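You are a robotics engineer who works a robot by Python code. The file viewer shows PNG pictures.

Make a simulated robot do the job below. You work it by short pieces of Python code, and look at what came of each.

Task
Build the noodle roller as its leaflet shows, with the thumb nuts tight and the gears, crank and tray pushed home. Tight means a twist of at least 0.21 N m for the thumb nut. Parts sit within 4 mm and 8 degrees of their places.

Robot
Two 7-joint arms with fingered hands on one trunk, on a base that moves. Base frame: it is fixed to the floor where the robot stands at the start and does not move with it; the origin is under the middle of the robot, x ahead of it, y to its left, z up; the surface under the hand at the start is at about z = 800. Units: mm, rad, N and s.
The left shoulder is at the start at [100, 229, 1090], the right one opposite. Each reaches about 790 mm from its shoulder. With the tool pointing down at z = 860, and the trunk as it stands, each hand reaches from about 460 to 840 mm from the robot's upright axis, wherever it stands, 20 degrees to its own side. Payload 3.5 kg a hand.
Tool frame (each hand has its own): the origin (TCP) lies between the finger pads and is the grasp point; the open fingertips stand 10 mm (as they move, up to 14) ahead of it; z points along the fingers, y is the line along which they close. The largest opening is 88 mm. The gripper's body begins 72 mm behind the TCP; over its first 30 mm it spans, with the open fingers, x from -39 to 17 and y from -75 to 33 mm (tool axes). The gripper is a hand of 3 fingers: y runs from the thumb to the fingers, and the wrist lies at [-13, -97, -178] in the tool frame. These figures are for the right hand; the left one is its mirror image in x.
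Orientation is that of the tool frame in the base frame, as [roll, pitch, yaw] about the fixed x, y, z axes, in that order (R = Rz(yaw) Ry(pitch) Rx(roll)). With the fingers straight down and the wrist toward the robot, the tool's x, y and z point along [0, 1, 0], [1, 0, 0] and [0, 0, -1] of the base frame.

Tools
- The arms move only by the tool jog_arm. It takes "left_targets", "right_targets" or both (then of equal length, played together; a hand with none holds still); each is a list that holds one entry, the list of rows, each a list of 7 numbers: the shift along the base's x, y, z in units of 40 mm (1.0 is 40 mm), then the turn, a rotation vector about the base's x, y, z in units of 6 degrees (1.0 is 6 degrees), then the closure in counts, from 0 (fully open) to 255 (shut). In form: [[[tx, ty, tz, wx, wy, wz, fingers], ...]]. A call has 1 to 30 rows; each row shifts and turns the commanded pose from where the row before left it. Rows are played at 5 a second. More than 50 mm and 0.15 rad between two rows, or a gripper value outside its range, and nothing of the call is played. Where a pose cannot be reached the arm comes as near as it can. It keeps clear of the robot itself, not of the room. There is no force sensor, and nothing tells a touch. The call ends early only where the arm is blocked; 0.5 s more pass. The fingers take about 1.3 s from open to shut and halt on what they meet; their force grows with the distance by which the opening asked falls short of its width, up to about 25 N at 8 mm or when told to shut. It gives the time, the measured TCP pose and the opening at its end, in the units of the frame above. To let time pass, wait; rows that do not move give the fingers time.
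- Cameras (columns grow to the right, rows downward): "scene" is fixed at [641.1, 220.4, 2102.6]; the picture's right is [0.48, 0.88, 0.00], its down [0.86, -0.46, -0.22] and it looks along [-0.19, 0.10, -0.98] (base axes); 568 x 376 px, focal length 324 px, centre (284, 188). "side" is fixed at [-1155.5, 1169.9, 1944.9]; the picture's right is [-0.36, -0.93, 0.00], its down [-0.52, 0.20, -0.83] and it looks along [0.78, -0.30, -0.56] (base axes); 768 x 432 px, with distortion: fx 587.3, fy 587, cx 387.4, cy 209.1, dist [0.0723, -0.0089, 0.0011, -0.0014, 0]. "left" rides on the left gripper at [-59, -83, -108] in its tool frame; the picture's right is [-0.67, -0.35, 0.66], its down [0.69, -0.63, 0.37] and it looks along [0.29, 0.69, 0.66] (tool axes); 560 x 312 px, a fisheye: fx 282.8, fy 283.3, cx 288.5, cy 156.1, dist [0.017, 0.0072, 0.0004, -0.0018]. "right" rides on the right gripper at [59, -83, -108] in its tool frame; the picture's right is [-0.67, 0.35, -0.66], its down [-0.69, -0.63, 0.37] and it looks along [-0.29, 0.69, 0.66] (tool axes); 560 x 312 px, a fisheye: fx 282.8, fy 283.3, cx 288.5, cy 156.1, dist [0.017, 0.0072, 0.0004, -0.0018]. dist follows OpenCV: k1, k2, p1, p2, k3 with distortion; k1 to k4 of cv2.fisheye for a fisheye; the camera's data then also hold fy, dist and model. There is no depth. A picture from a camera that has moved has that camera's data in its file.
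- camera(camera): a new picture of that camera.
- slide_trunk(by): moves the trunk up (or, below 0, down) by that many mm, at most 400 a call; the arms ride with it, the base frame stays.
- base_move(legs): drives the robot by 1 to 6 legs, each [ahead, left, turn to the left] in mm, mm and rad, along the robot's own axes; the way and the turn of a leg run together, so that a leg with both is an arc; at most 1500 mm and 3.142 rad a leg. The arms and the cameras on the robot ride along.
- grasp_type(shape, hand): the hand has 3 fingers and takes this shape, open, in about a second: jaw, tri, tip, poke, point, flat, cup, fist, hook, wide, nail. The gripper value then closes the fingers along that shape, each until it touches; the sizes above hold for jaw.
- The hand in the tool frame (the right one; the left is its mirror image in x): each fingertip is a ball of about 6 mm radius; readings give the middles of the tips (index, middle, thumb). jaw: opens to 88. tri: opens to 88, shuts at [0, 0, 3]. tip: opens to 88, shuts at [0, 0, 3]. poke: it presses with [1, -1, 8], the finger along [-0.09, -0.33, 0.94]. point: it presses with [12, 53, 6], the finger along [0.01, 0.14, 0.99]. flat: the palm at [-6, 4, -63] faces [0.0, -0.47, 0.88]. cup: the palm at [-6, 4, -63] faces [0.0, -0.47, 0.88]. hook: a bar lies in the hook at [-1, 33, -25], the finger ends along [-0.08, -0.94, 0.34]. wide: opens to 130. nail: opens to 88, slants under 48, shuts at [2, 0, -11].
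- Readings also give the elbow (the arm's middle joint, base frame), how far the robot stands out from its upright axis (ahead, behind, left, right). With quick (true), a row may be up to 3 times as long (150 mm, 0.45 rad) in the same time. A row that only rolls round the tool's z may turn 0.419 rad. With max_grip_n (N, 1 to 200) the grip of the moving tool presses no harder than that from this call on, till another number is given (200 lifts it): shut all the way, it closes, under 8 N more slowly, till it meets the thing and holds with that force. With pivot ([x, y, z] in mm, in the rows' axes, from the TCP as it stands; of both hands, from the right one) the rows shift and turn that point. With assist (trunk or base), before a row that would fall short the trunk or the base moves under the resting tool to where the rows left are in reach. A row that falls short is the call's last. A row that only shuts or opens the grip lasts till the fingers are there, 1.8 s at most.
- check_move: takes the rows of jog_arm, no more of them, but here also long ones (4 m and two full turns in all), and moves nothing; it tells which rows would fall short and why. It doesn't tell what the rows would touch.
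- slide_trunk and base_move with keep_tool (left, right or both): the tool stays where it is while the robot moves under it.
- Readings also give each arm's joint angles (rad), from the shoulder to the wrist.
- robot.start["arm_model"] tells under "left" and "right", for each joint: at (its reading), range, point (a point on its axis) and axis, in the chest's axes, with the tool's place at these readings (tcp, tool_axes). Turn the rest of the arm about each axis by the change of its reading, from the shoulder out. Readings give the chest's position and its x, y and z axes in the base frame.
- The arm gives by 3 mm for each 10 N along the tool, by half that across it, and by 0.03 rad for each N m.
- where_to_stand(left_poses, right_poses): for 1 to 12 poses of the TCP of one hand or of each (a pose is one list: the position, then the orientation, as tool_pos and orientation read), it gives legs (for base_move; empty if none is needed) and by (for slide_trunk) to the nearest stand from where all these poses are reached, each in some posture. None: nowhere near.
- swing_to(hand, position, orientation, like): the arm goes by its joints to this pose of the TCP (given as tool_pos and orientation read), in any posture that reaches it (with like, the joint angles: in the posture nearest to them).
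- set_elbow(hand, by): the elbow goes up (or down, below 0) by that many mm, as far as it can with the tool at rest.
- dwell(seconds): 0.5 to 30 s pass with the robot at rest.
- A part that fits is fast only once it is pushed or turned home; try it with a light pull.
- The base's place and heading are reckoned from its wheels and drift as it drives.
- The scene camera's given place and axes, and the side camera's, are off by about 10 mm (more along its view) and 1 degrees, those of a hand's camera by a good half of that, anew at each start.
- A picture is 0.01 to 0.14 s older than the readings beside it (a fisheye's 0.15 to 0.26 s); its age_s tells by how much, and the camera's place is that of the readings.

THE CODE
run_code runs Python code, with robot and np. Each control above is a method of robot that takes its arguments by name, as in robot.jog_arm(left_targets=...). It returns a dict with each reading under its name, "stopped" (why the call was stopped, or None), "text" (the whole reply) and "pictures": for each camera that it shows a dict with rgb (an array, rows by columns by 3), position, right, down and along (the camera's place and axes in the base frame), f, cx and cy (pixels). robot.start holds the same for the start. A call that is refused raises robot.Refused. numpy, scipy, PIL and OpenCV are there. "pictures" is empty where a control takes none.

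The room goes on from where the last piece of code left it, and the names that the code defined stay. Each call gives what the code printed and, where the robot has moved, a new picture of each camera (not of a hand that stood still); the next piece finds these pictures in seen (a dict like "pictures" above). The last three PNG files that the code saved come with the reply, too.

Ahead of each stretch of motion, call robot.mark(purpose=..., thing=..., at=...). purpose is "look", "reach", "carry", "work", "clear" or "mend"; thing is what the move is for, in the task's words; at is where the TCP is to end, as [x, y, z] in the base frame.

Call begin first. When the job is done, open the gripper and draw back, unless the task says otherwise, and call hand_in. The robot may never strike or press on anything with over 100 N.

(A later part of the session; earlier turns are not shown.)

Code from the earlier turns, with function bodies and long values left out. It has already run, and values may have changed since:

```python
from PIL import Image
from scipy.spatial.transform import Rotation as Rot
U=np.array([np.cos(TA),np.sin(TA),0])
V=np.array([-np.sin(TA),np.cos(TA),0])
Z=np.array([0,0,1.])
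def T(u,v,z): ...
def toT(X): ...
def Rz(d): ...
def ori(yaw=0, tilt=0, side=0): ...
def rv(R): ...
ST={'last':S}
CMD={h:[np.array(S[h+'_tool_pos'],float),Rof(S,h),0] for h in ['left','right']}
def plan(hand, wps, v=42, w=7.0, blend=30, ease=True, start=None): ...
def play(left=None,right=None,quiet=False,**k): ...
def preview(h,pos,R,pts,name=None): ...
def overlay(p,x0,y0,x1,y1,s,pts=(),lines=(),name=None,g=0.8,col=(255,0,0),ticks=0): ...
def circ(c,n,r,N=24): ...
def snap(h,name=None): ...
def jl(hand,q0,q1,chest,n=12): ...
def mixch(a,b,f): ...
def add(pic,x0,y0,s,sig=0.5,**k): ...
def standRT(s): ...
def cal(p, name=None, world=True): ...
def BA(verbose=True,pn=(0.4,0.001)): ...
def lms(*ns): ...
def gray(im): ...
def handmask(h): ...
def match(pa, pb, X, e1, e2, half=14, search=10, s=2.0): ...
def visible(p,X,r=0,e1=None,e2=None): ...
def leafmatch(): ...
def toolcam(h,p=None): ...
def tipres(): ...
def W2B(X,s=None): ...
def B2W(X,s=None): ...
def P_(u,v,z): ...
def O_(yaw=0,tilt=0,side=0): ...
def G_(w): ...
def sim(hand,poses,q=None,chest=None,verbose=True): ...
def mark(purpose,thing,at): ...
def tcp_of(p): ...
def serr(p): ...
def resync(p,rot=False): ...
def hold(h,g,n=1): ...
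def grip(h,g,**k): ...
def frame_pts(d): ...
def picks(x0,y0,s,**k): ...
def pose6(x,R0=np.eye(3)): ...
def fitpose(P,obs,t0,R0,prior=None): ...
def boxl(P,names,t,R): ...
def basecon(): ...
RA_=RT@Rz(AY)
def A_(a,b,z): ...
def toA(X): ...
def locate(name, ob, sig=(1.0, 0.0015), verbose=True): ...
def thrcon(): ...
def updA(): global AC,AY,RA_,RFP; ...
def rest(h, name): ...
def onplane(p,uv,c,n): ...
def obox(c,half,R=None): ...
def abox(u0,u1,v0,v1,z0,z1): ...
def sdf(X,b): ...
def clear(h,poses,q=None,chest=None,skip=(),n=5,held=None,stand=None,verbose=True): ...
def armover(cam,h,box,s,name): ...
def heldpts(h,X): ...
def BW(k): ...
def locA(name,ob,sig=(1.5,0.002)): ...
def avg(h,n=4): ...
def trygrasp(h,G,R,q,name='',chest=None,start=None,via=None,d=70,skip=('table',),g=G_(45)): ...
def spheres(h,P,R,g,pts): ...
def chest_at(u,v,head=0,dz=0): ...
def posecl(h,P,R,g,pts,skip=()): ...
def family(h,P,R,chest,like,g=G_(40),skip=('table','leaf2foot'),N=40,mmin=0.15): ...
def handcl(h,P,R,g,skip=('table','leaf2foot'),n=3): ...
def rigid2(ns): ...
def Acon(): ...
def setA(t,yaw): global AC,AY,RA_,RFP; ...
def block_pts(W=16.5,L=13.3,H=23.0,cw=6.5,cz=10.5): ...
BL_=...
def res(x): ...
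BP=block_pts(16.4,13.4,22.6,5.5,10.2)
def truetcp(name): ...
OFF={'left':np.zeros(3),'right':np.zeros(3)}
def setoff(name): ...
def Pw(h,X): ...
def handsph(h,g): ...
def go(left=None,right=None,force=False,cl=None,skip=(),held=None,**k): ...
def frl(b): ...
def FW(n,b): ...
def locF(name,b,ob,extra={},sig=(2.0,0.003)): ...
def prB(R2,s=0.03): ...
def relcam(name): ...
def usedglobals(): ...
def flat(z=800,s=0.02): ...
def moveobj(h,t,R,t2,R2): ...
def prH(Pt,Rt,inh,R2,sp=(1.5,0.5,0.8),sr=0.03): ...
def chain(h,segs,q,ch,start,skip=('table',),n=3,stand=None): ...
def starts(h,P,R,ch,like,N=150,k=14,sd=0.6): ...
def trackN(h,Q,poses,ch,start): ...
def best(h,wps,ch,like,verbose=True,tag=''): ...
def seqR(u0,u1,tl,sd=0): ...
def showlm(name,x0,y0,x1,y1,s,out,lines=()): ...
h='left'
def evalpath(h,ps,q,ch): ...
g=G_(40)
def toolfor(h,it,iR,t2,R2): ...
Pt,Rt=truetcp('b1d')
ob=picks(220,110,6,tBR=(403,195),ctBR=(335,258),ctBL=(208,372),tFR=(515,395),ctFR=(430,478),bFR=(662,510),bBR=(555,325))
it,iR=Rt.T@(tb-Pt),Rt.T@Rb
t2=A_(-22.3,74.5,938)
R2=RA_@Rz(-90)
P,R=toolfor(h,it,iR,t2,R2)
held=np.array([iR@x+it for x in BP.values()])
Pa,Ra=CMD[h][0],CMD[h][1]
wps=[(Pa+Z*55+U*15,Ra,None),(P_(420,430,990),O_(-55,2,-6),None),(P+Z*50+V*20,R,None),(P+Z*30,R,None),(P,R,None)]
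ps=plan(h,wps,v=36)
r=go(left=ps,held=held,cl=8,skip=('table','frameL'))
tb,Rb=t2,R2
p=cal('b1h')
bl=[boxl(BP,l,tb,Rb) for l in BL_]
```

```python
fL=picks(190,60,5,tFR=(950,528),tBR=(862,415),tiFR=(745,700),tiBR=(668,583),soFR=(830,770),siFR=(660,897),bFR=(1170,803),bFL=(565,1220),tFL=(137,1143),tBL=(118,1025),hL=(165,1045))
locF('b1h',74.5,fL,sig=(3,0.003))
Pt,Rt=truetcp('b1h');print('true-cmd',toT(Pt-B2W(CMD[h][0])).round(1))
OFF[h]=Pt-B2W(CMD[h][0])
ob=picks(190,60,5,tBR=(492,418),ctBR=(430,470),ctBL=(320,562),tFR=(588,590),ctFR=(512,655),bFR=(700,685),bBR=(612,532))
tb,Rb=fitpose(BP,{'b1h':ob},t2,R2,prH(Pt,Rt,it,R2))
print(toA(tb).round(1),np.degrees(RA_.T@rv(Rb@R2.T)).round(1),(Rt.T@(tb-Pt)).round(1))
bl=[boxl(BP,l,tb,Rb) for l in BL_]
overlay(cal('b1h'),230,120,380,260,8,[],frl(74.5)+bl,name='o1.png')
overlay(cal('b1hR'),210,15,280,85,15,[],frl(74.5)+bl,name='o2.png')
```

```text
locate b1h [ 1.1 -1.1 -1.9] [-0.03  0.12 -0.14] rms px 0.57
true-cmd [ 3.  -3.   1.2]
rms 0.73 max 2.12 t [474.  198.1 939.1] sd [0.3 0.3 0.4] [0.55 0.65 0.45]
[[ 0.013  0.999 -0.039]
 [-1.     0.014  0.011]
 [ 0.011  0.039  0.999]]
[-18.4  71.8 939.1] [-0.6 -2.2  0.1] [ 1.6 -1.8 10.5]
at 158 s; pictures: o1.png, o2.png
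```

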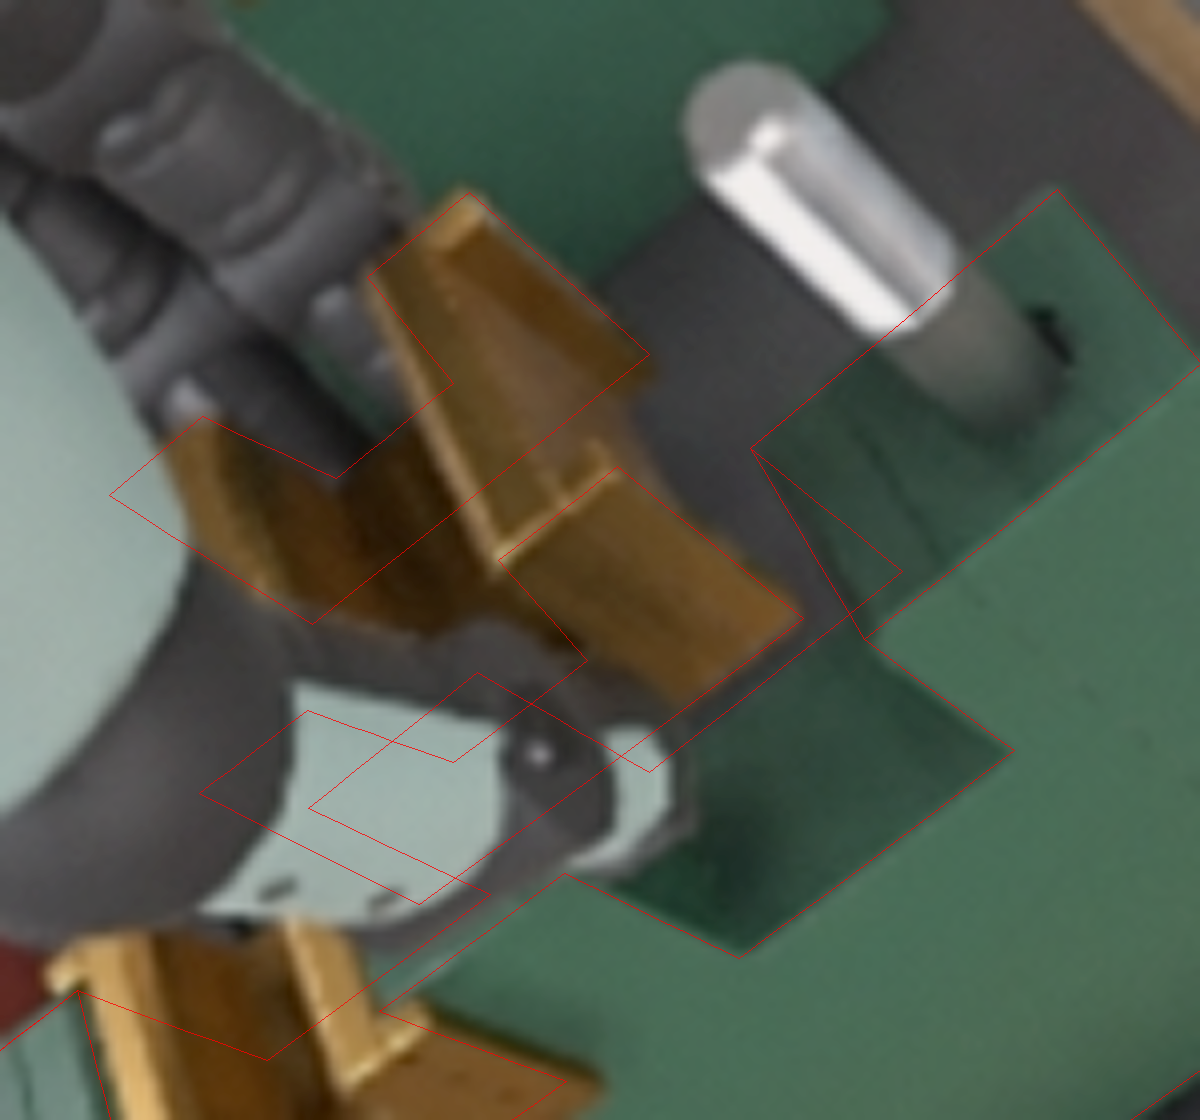

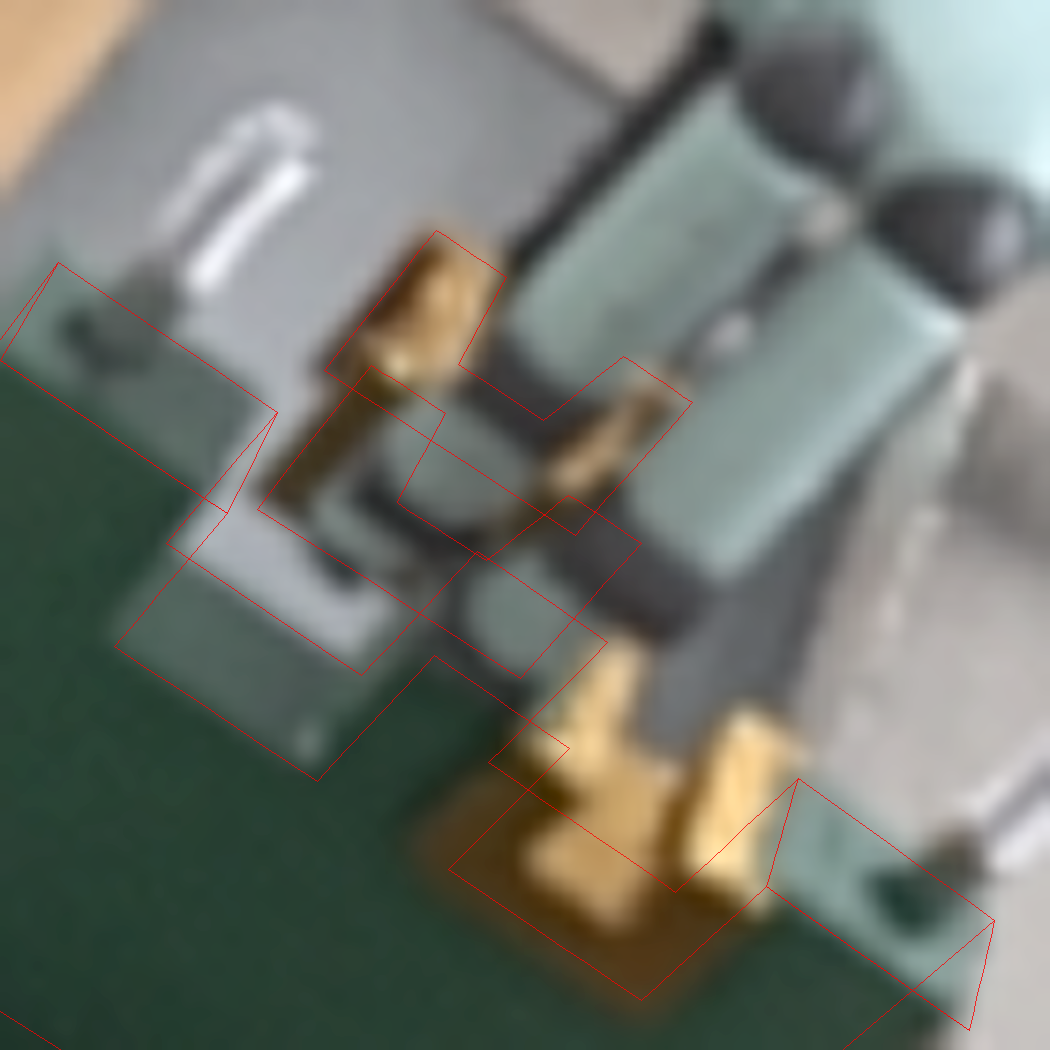

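```python
Rbh=Rot.from_rotvec(0.7*rv(Rb@R2.T)).as_matrix()@R2
t3=A_(-22.3,74.5,934.5)
P,R=moveobj(h,tb,Rbh,t3,R2)
mark('carry','brass block',P-Z*26)
r=go(left=plan(h,[(P,R,None)],v=4),skip=('frameL',))
tb,Rb=t3,R2
rest(h,'b1i');relcam('b1i');snap('right','b1iR')
bl=[boxl(BP,l,tb,Rb) for l in BL_]
overlay(cal('b1i'),230,120,380,260,8,[],frl(74.5)+bl,name='o1.png')
overlay(cal('b1iR'),210,15,280,85,15,[],frl(74.5)+bl,name='o2.png')
```

```text
left ok rows 3 min margin 0.72 j5 row 2 err 0.0 camgap 88 max dq 0.01 elbow zmin 1093 end elb [ 273.  486. 1093.] q [ 1.06  0.66 -0.81  1.37  2.14 -1.52 -0.36]
  clear: [('rod-5474', (13, 'fing', 2)), ('rod5474', (56, 'fing', 0)), ('wood', (101, 'fing', 2)), ('frameR', (114, 'fing', 2))]
t 158.8 stopped None base [-73.6, 111.6, 0.324] chest [-74.5, 111.5, 1202.4]
left T [466.4 199.7 947.5] err [-0.2 -3.   3.5] rot err [-0.07 -0.08 -0.01] w 20.9 elb [ 271.  488. 1091.] q [ 1.07  0.66 -0.81  1.39  2.14 -1.52 -0.34]
left settled [467.2 199.3 946.9] err [ 0.4 -3.3  2.9] [-0.06 -0.09  0.08]
at 159 s; pictures: scene, left, side, o1.png, o2.png
```

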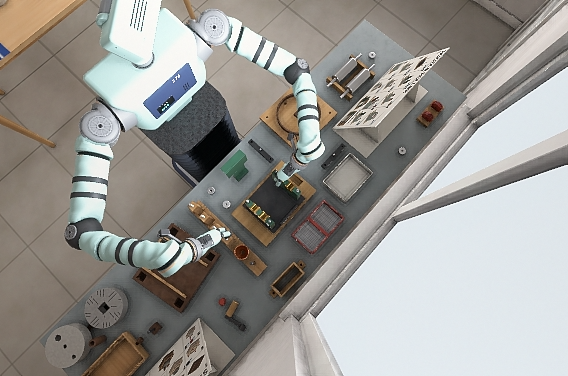

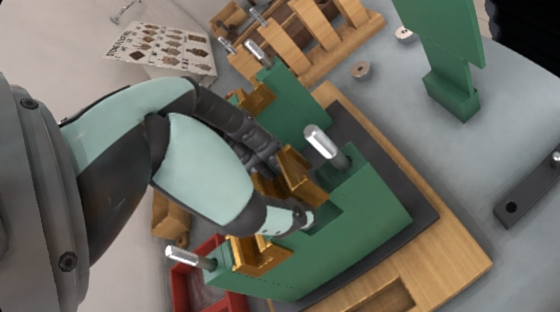

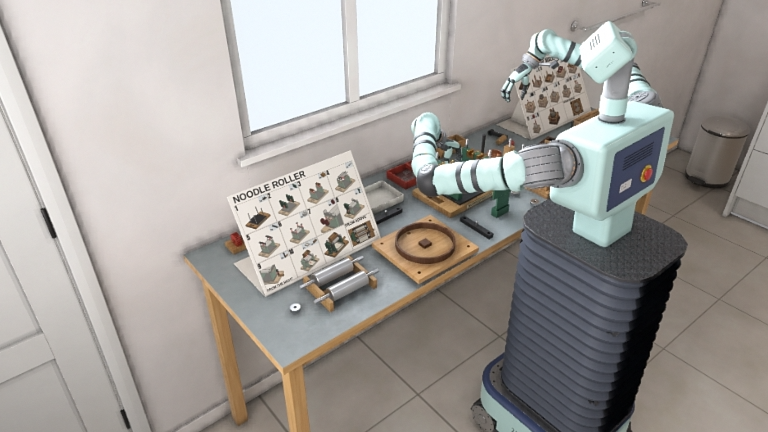

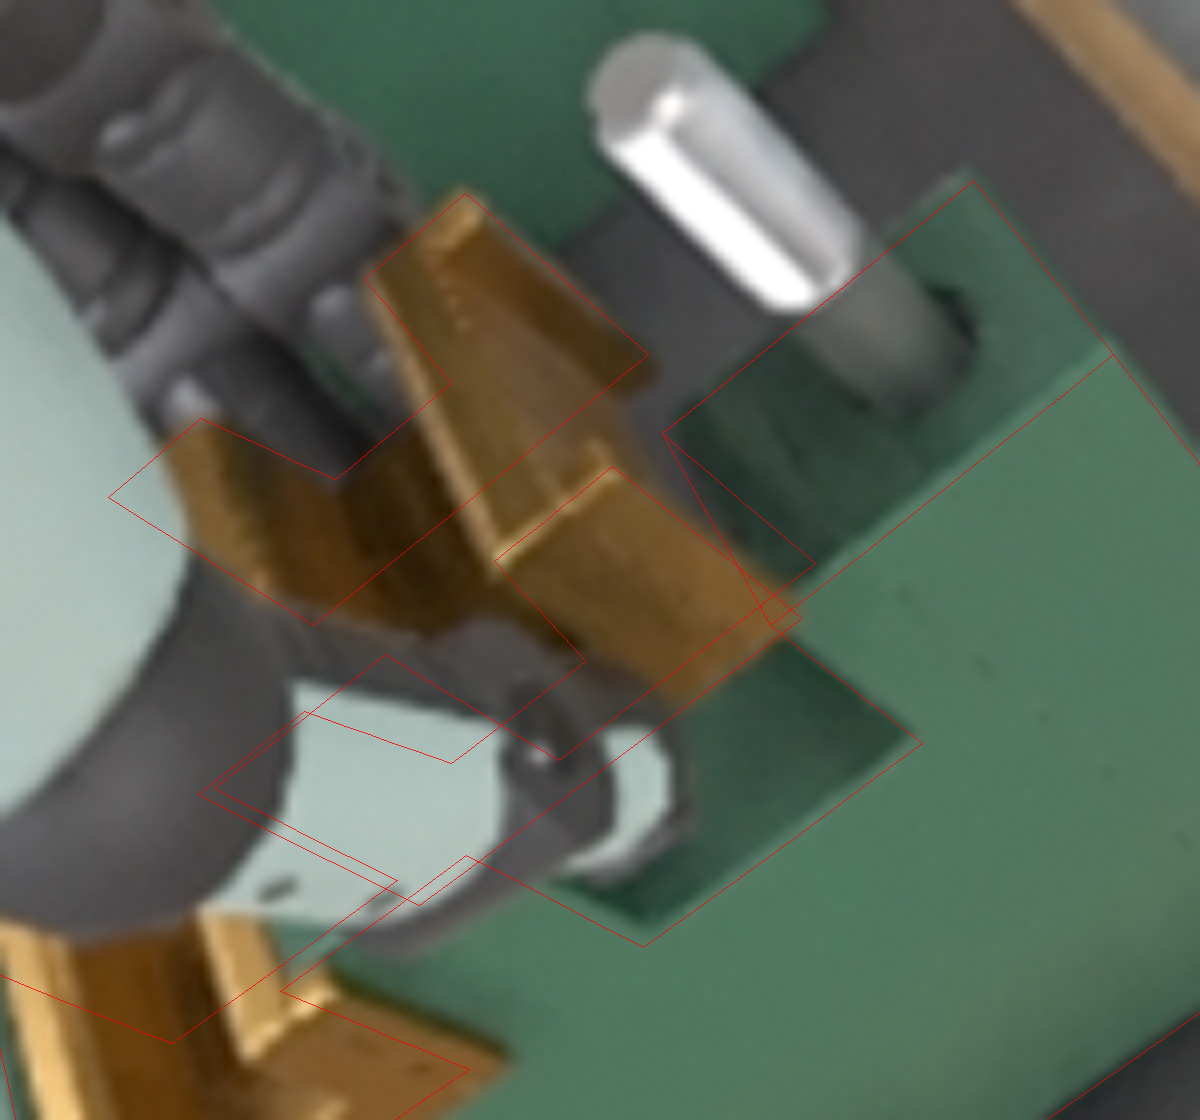

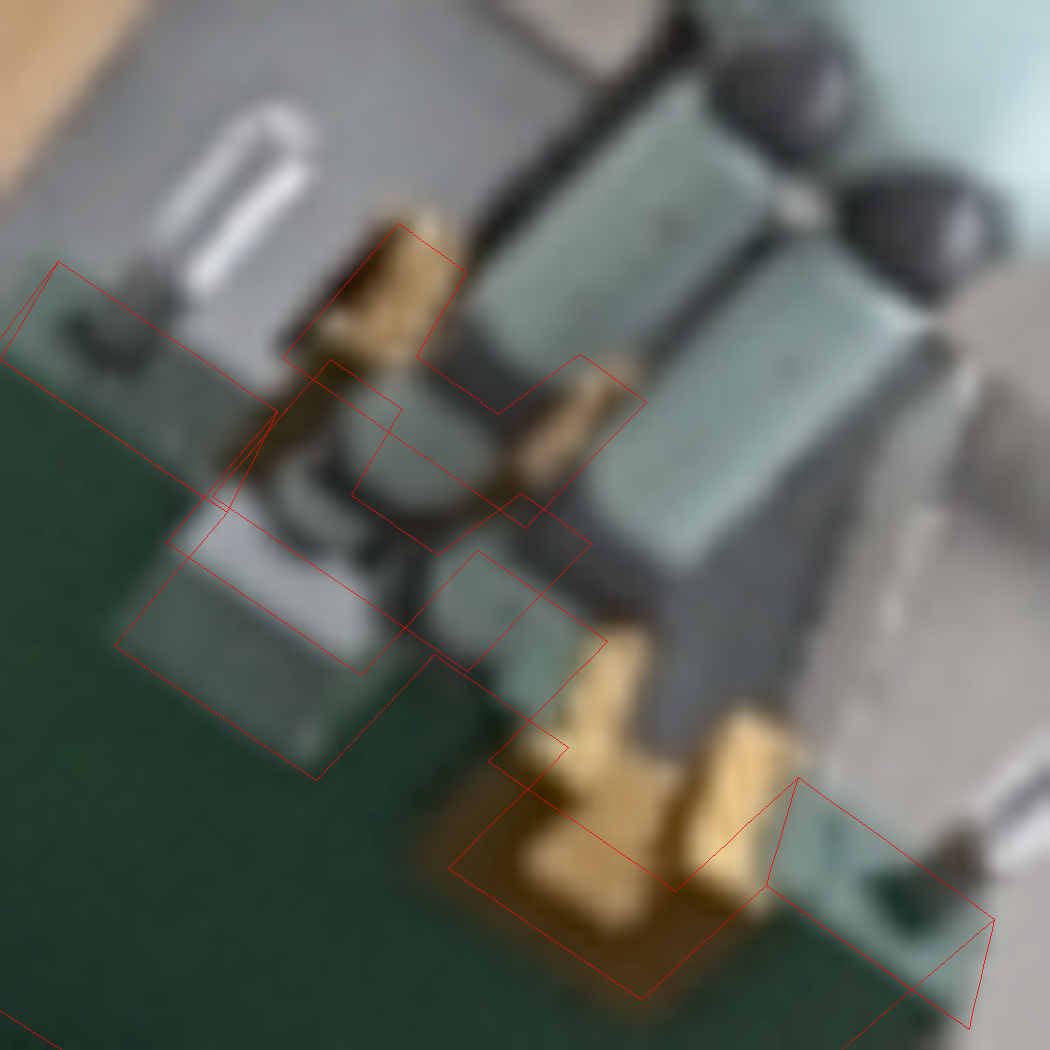

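```python
P,R=CMD[h][0]+T(0.2,-0.6,-1.5),CMD[h][1]
ps=plan(h,[(P,R,None)],v=4,ease=False)+plan(h,[(P-Z*24.8,R,None)],v=6,start=[P,R,255])
r=go(left=ps,skip=('frameL',))
rest(h,'b1j');relcam('b1j')
overlay(cal('b1j'),200,100,380,290,6,[],[],name='o1.png')
```

```text
left ok rows 7 min margin 0.72 j5 row 0 err 0.0 camgap 88 max dq 0.02 elbow zmin 1079 end elb [ 269.  481. 1079.] q [ 1.02  0.63 -0.82  1.33  2.1  -1.49 -0.42]
  clear: [('rod-5474', (13, 'fing', 0)), ('rod5474', (41, 'palm', 6)), ('wood', (75, 'fing', 6)), ('table', (108, 'fing', 6))]
t 160.5 stopped None base [-73.6, 111.6, 0.324] chest [-74.2, 111.0, 1202.4]
left T [467.7 199.3 919.7] err [ 0.8 -2.9  2. ] rot err [-0.02 -0.02 -0.07] w 22.6 elb [ 267.  485. 1082.] q [ 1.03  0.64 -0.82  1.35  2.1  -1.49 -0.4 ]
left settled [468.9 199.7 921.2] err [ 2.  -2.3  3.5] [-0.08 -0.05  0.16]
at 161 s; pictures: scene, left, side, o1.png
```

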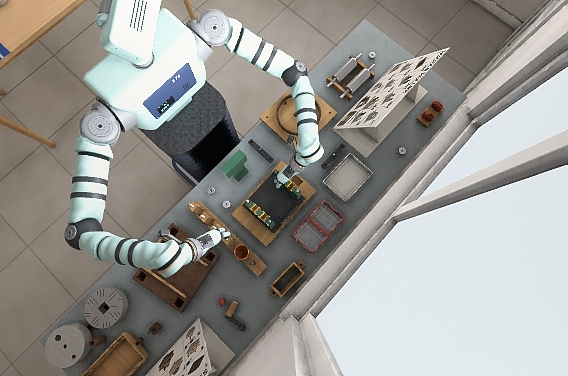

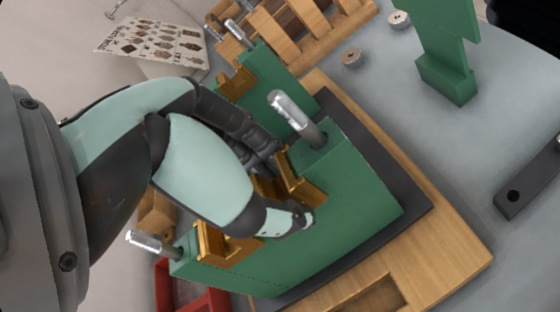

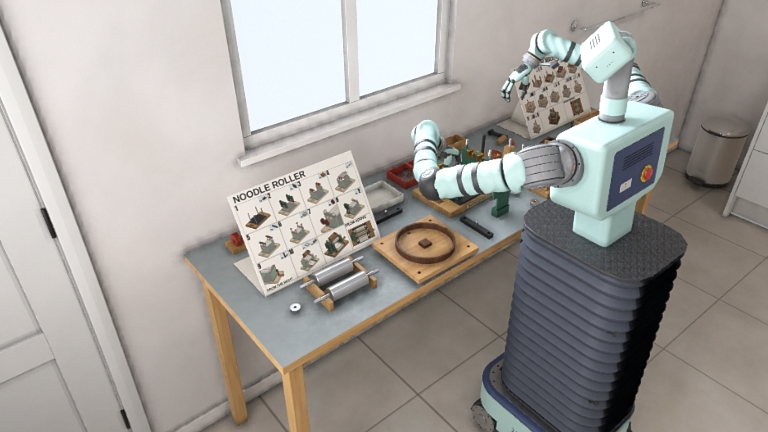

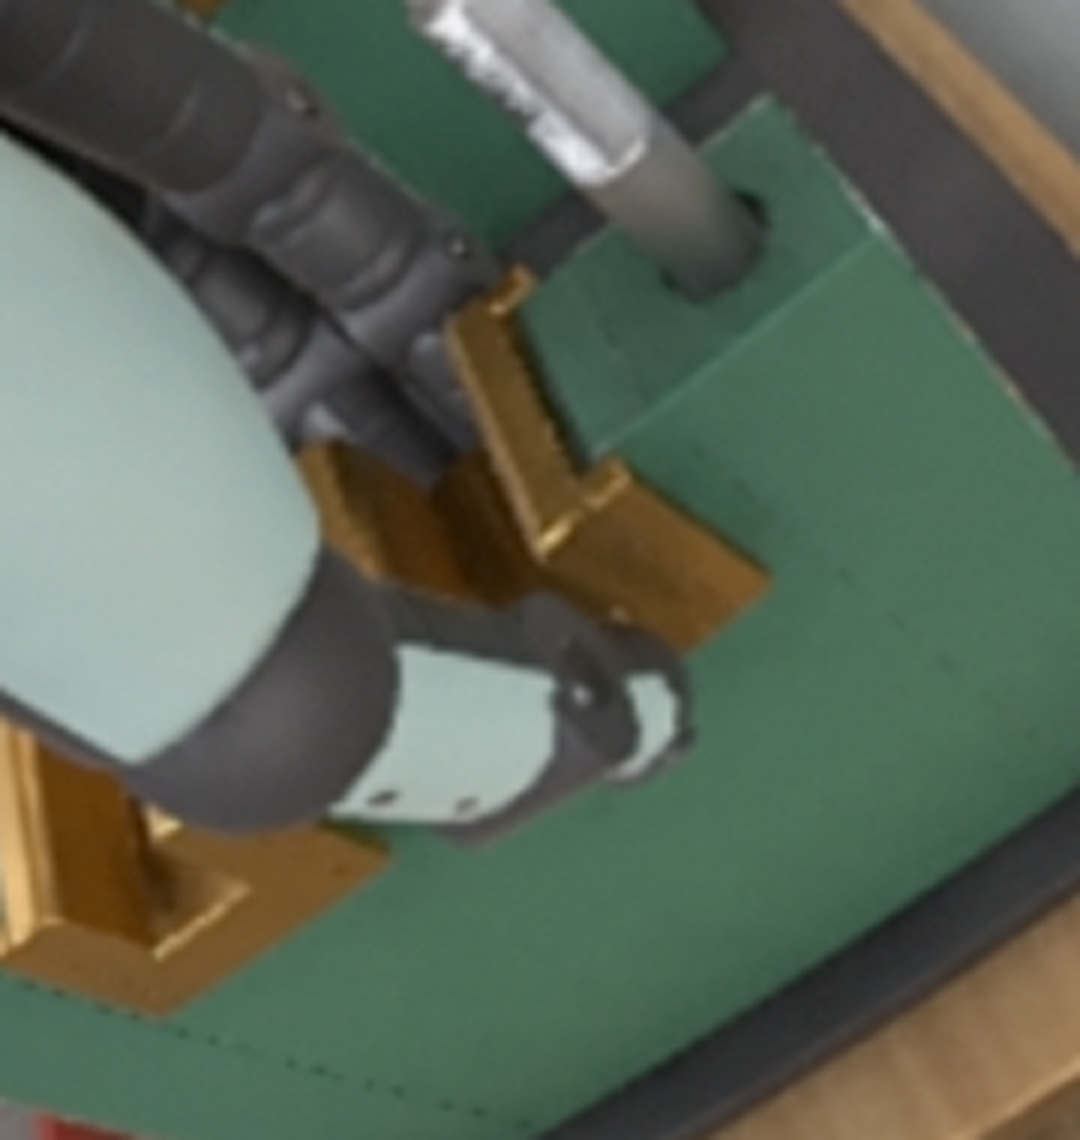

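```python
def rollines(u,v0=700,v1=820,s0=645,s1=860,z=849,r=21):
    L=[circ(T(u,v0,z),V,r),circ(T(u,v1,z),V,r),[T(u,s0,z),T(u,s1,z)]]
    return L
Ls=rollines(315)+rollines(392)
ims=[]
for (u,v,z,y,t_) in [(315,760,930,0,-15),(325,770,980,0,-15),(340,780,1000,-20,-10),(350,760,1010,-10,0),(330,800,990,0,0),(370,720,1000,-40,-15)]:
    ims.append(preview(h,T(u,v,z),ori(y,t_,0),Ls))
Image.fromarray(np.vstack([np.hstack(ims[:2]),np.hstack(ims[2:4]),np.hstack(ims[4:])])).save('o1.png')
```

```text
at 161 s; pictures: o1.png
```

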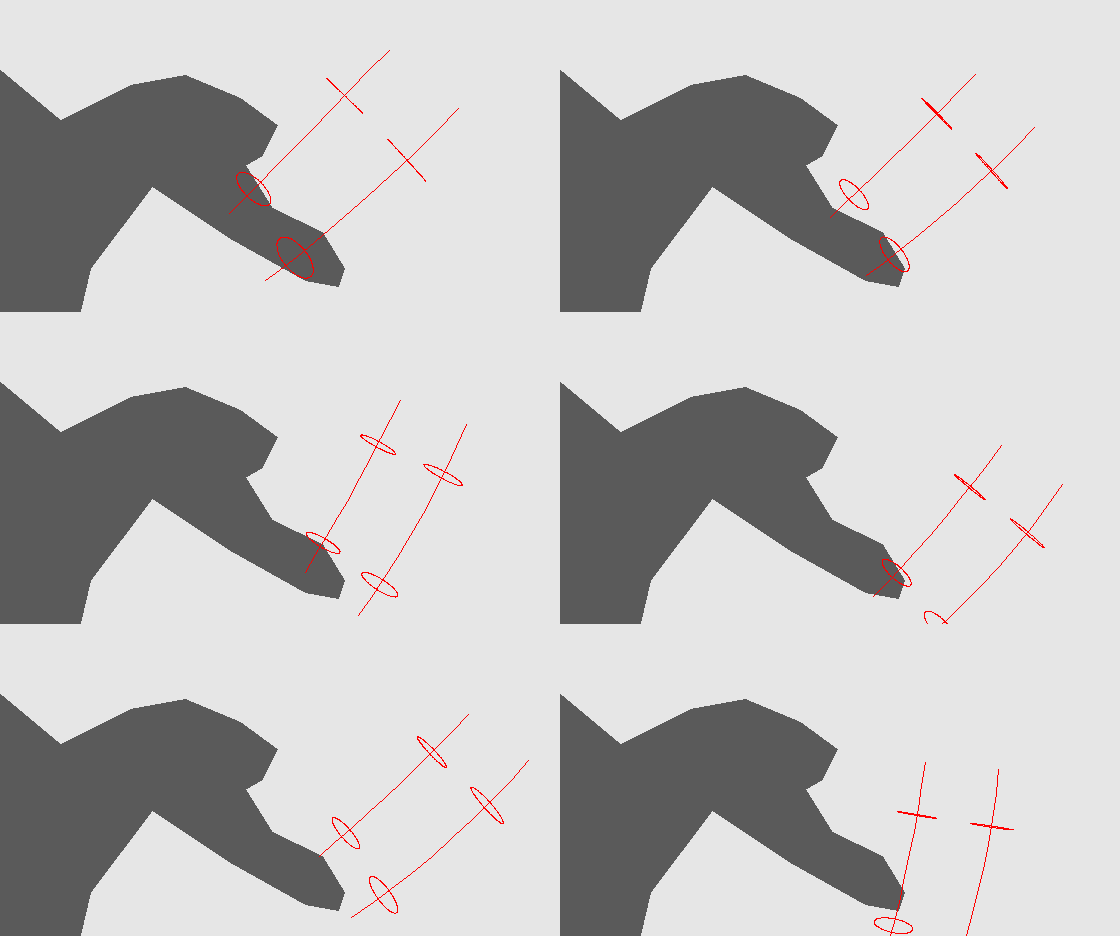

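```python
g=G_(46);Pa,Ra=CMD[h][0],CMD[h][1]
wps=[(Pa+Z*68,Ra,g),(Pw(h,T(440,480,1010)),O_(-45,-3,0),G_(55)),(Pw(h,T(330,788,985)),O_(0,-6,0),G_(64))]
ps=plan(h,wps,start=[Pa,Ra,g]);ok,q=sim(h,ps);o=clear(h,ps)
ps2=plan(h,[(P_(315,760,900),O_(0,-15,0),None),(P_(315,760,849),O_(0,-15,0),None)],start=ps[-1]);sim(h,ps2,q)
if ok and o[0][1][0]>8:
    mark('clear','brass block',Pa+Z*68)
    grip(h,g)
    mark('reach','roller',T(315,760,849))
    r=go(left=plan(h,wps))
    rest(h,'ro1');p=cal('ro1')
    overlay(p,280,70,560,312,4.5,[],Ls,name='o1.png')
    snap('right','ro1R');overlay(cal('ro1R'),140,10,300,180,7,[],[],name='o2.png')
```

```text
left NOT OK rows 18 min margin 0.05 j5 row 17 err 0.0 camgap 88 max dq 0.16 elbow zmin 1091 end elb [  35.  656. 1292.] q [-0.05  1.94 -0.54  1.31  2.81 -0.74 -0.62]
  clear: [('frameL', (13, 'fing', 0)), ('rod-5474', (22, 'fing', 2)), ('rod5474', (55, 'palm', 0)), ('leafback', (93, 'fing', 11)), ('leaflet', (94, 'fing', 9))]
left ok rows 5 min margin 0.19 j5 row 0 err 0.0 camgap 102 max dq 0.22 elbow zmin 1191 end elb [  42.  669. 1191.] q [ 0.14  1.59 -0.64  1.28  2.18 -0.77 -0.25]
at 161 s; pictures: none, as the robot has not moved
```

```python
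ims=[]
for (u,v,z,y,t_,s_) in [(328,775,975,0,-15,0),(330,785,980,0,-12,0),(330,785,980,-8,-12,0),(330,785,975,0,-10,5),(335,790,970,0,-15,5),(335,790,970,-10,-15,0)]:
    wps=[(Pa+Z*68,Ra,g),(Pw(h,T(440,480,1010)),O_(-45,-3,0),G_(55)),(Pw(h,T(u,v,z)),O_(y,t_,s_),G_(64))]
    ps=plan(h,wps,start=[Pa,Ra,g]);ok,q=sim(h,ps)
    ims.append(preview(h,T(u,v,z),ori(y,t_,s_),Ls))
Image.fromarray(np.vstack([np.hstack(ims[:2]),np.hstack(ims[2:4]),np.hstack(ims[4:])])).save('o1.png')
```

```text
left ok rows 17 min margin 0.41 j5 row 16 err 0.0 camgap 88 max dq 0.12 elbow zmin 1091 end elb [  39.  663. 1266.] q [ 0.12  1.84 -0.53  1.3   2.45 -0.98 -0.24]
left ok rows 18 min margin 0.33 j5 row 17 err 0.0 camgap 88 max dq 0.12 elbow zmin 1090 end elb [  37.  662. 1269.] q [ 0.07  1.85 -0.5   1.27  2.53 -0.93 -0.34]
left ok rows 18 min margin 0.30 j5 row 17 err 0.0 camgap 88 max dq 0.12 elbow zmin 1090 end elb [  38.  665. 1257.] q [ 0.07  1.81 -0.45  1.21  2.56 -1.04 -0.47]
left ok rows 18 min margin 0.38 j5 row 17 err 0.0 camgap 88 max dq 0.12 elbow zmin 1090 end elb [  36.  657. 1288.] q [ 0.02  1.92 -0.56  1.38  2.48 -0.72 -0.38]
left ok rows 18 min margin 0.57 j5 row 16 err 0.0 camgap 88 max dq 0.12 elbow zmin 1091 end elb [  42.  664. 1257.] q [ 0.17  1.8  -0.54  1.29  2.28 -0.96 -0.18]
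left ok rows 18 min margin 0.42 j5 row 16 err 0.0 camgap 88 max dq 0.13 elbow zmin 1091 end elb [  49.  667. 1230.] q [ 0.22  1.7  -0.48  1.13  2.44 -1.19 -0.4 ]
at 161 s; pictures: o1.png
```

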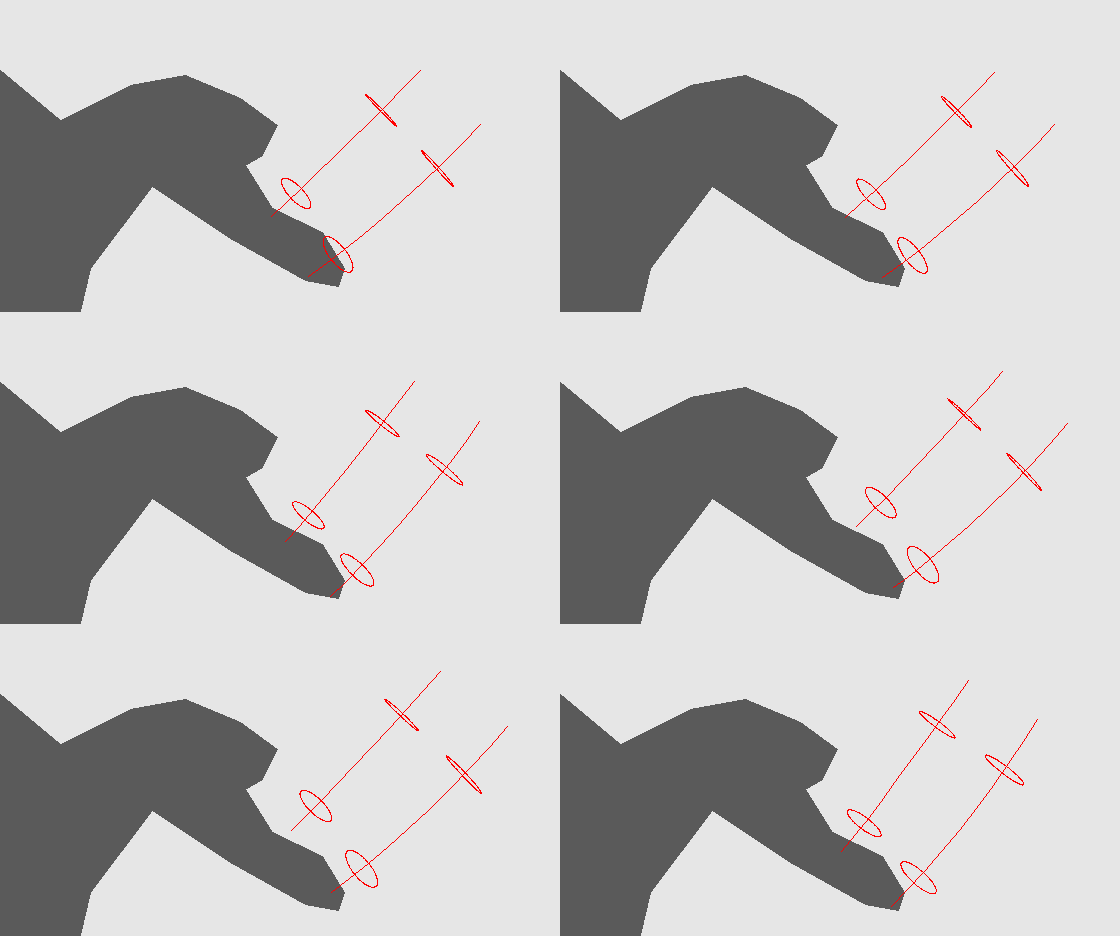

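```python
wps=[(Pa+Z*68,Ra,g),(Pw(h,T(440,480,1010)),O_(-45,-3,0),G_(55)),(Pw(h,T(335,790,970)),O_(0,-15,5),G_(64))]
mark('clear','brass block',Pa+Z*68)
grip(h,g)
mark('reach','roller',T(315,760,849))
r=go(left=plan(h,wps),cl=8)
rest(h,'ro1');p=cal('ro1')
overlay(p,270,30,560,300,4.5,[],Ls,name='o1.png')
snap('right','ro1R');overlay(cal('ro1R'),140,10,300,180,7,[],[],name='o2.png')
```

```text
t 162.5 stopped None base [-73.6, 111.6, 0.324] chest [-74.7, 111.4, 1202.4]
left T [465.9 199.6 920.5] err [-1.  -2.6  2.8] rot err [-0.01 -0.13  0.1 ] w 44.6 elb [ 269.  482. 1083.] q [ 1.03  0.64 -0.82  1.35  2.1  -1.49 -0.4 ]
[[-5.7, 28.8, 3.6], [9.2, 29.0, 2.9], [-0.1, -28.8, 3.0]]
left ok rows 18 min margin 0.58 j5 row 16 err 0.0 camgap 88 max dq 0.12 elbow zmin 1090 end elb [  41.  665. 1257.] q [ 0.17  1.8  -0.54  1.29  2.28 -0.96 -0.18]
  clear: [('frameL', (13, 'fing', 0)), ('rod-5474', (22, 'fing', 2)), ('rod5474', (55, 'palm', 0)), ('rollers', (80, 'fing', 17))]
t 167.0 stopped None base [-73.6, 111.6, 0.324] chest [-76.6, 113.5, 1200.7]
left T [332.3 790.2 971.8] err [ 0.7 -2.9  3. ] rot err [-0.13  0.16  0.03] w 63.7 elb [  37.  663. 1263.] q [ 0.18  1.83 -0.56  1.32  2.29 -0.95 -0.16]
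left settled [333.8 789.3 970.4] err [ 1.9 -3.7  1.7] [-0.05  0.09  0.03]
at 167 s; pictures: scene, left, side, o1.png, o2.png
```

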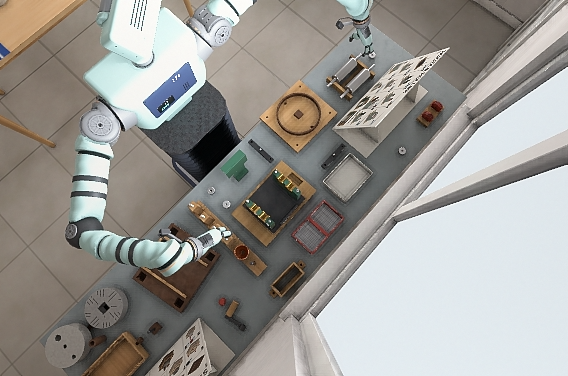

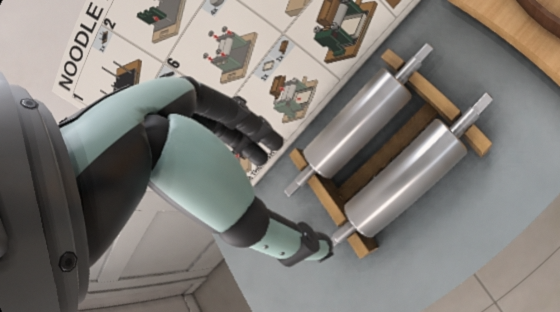

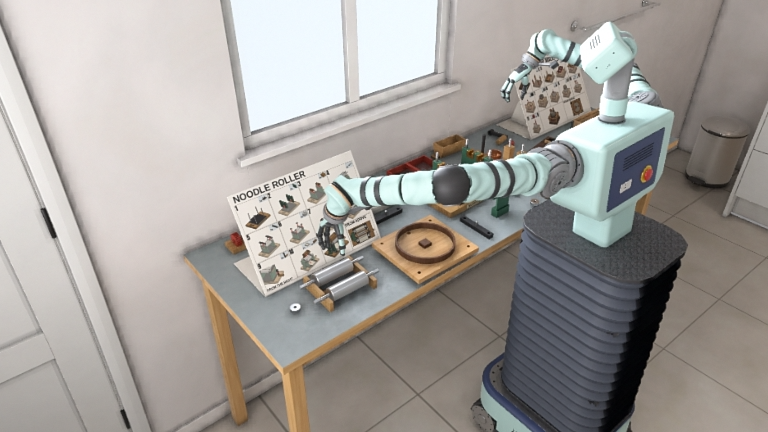

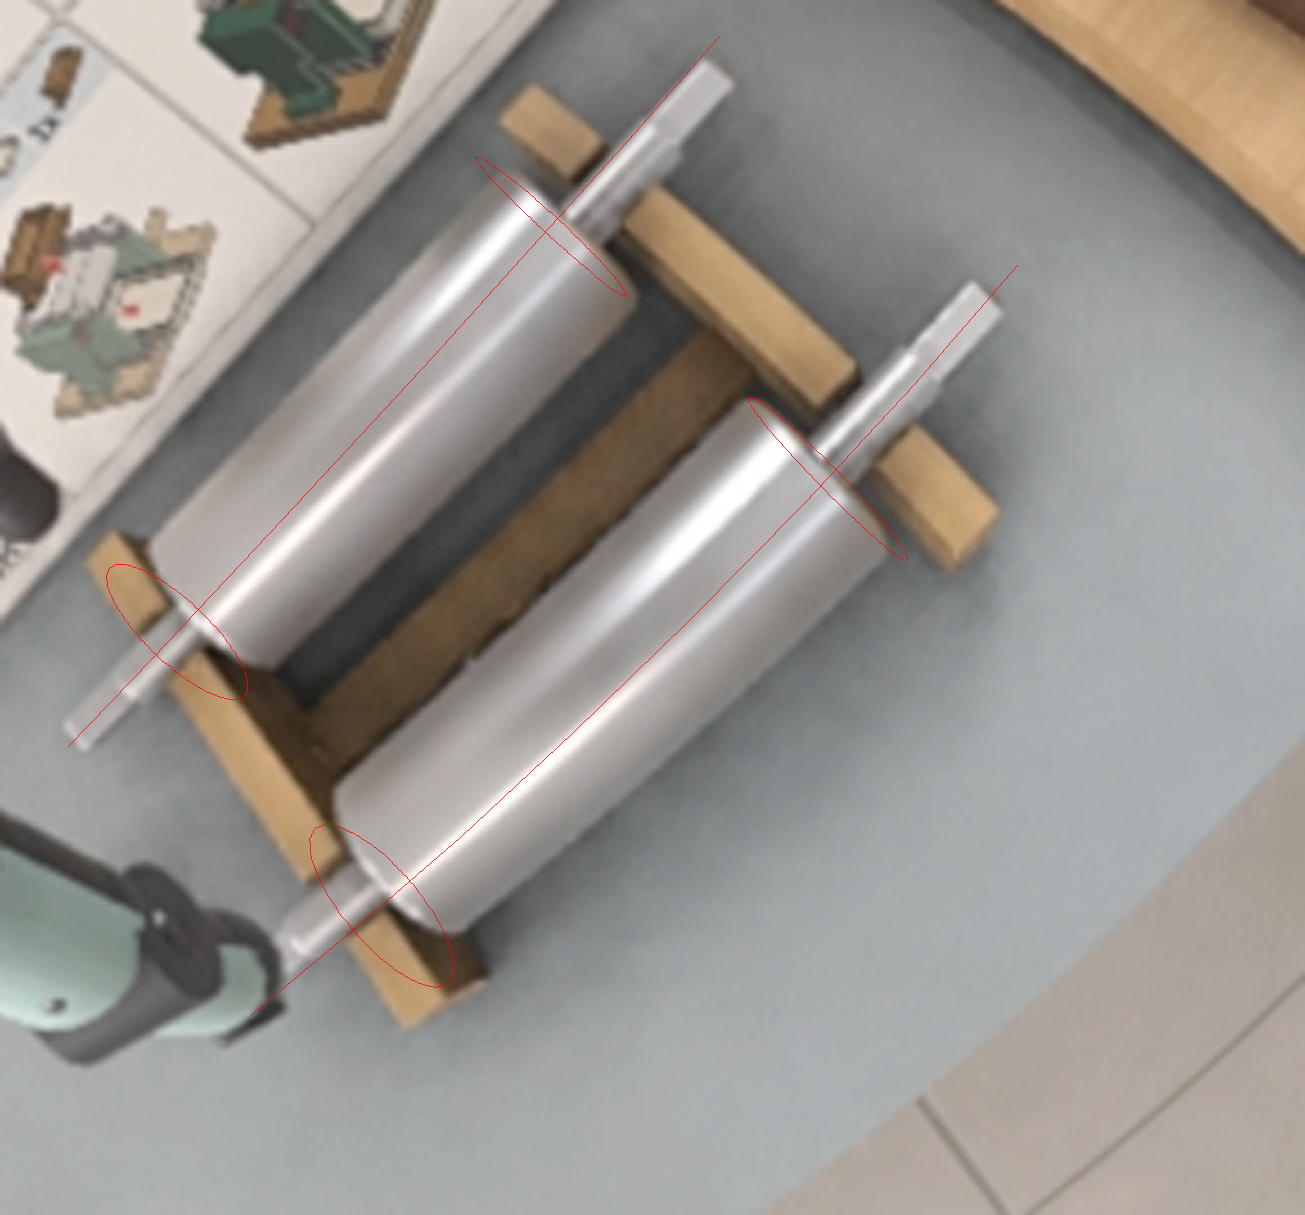

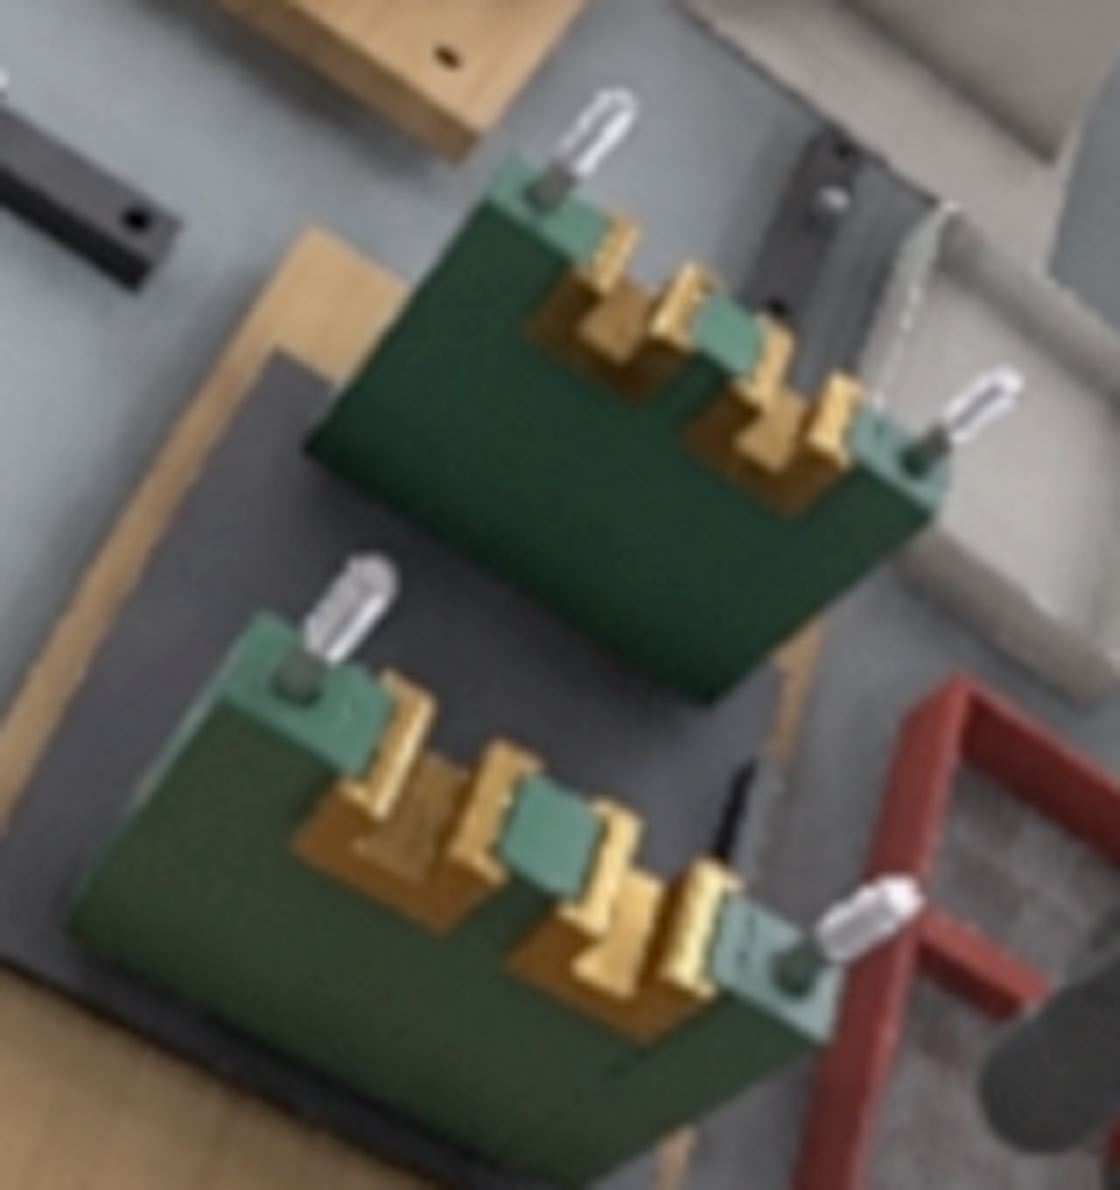

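```python
overlay(cal('b1a'),110,180,290,312,7,[],[],name='o1.png')
overlay(cal('b1d'),70,180,250,312,7,[],[],name='o2.png')
overlay(cal('ro1'),380,30,510,160,9,[],[],name='o3.png')
```

```text
at 167 s; pictures: o1.png, o2.png, o3.png
```

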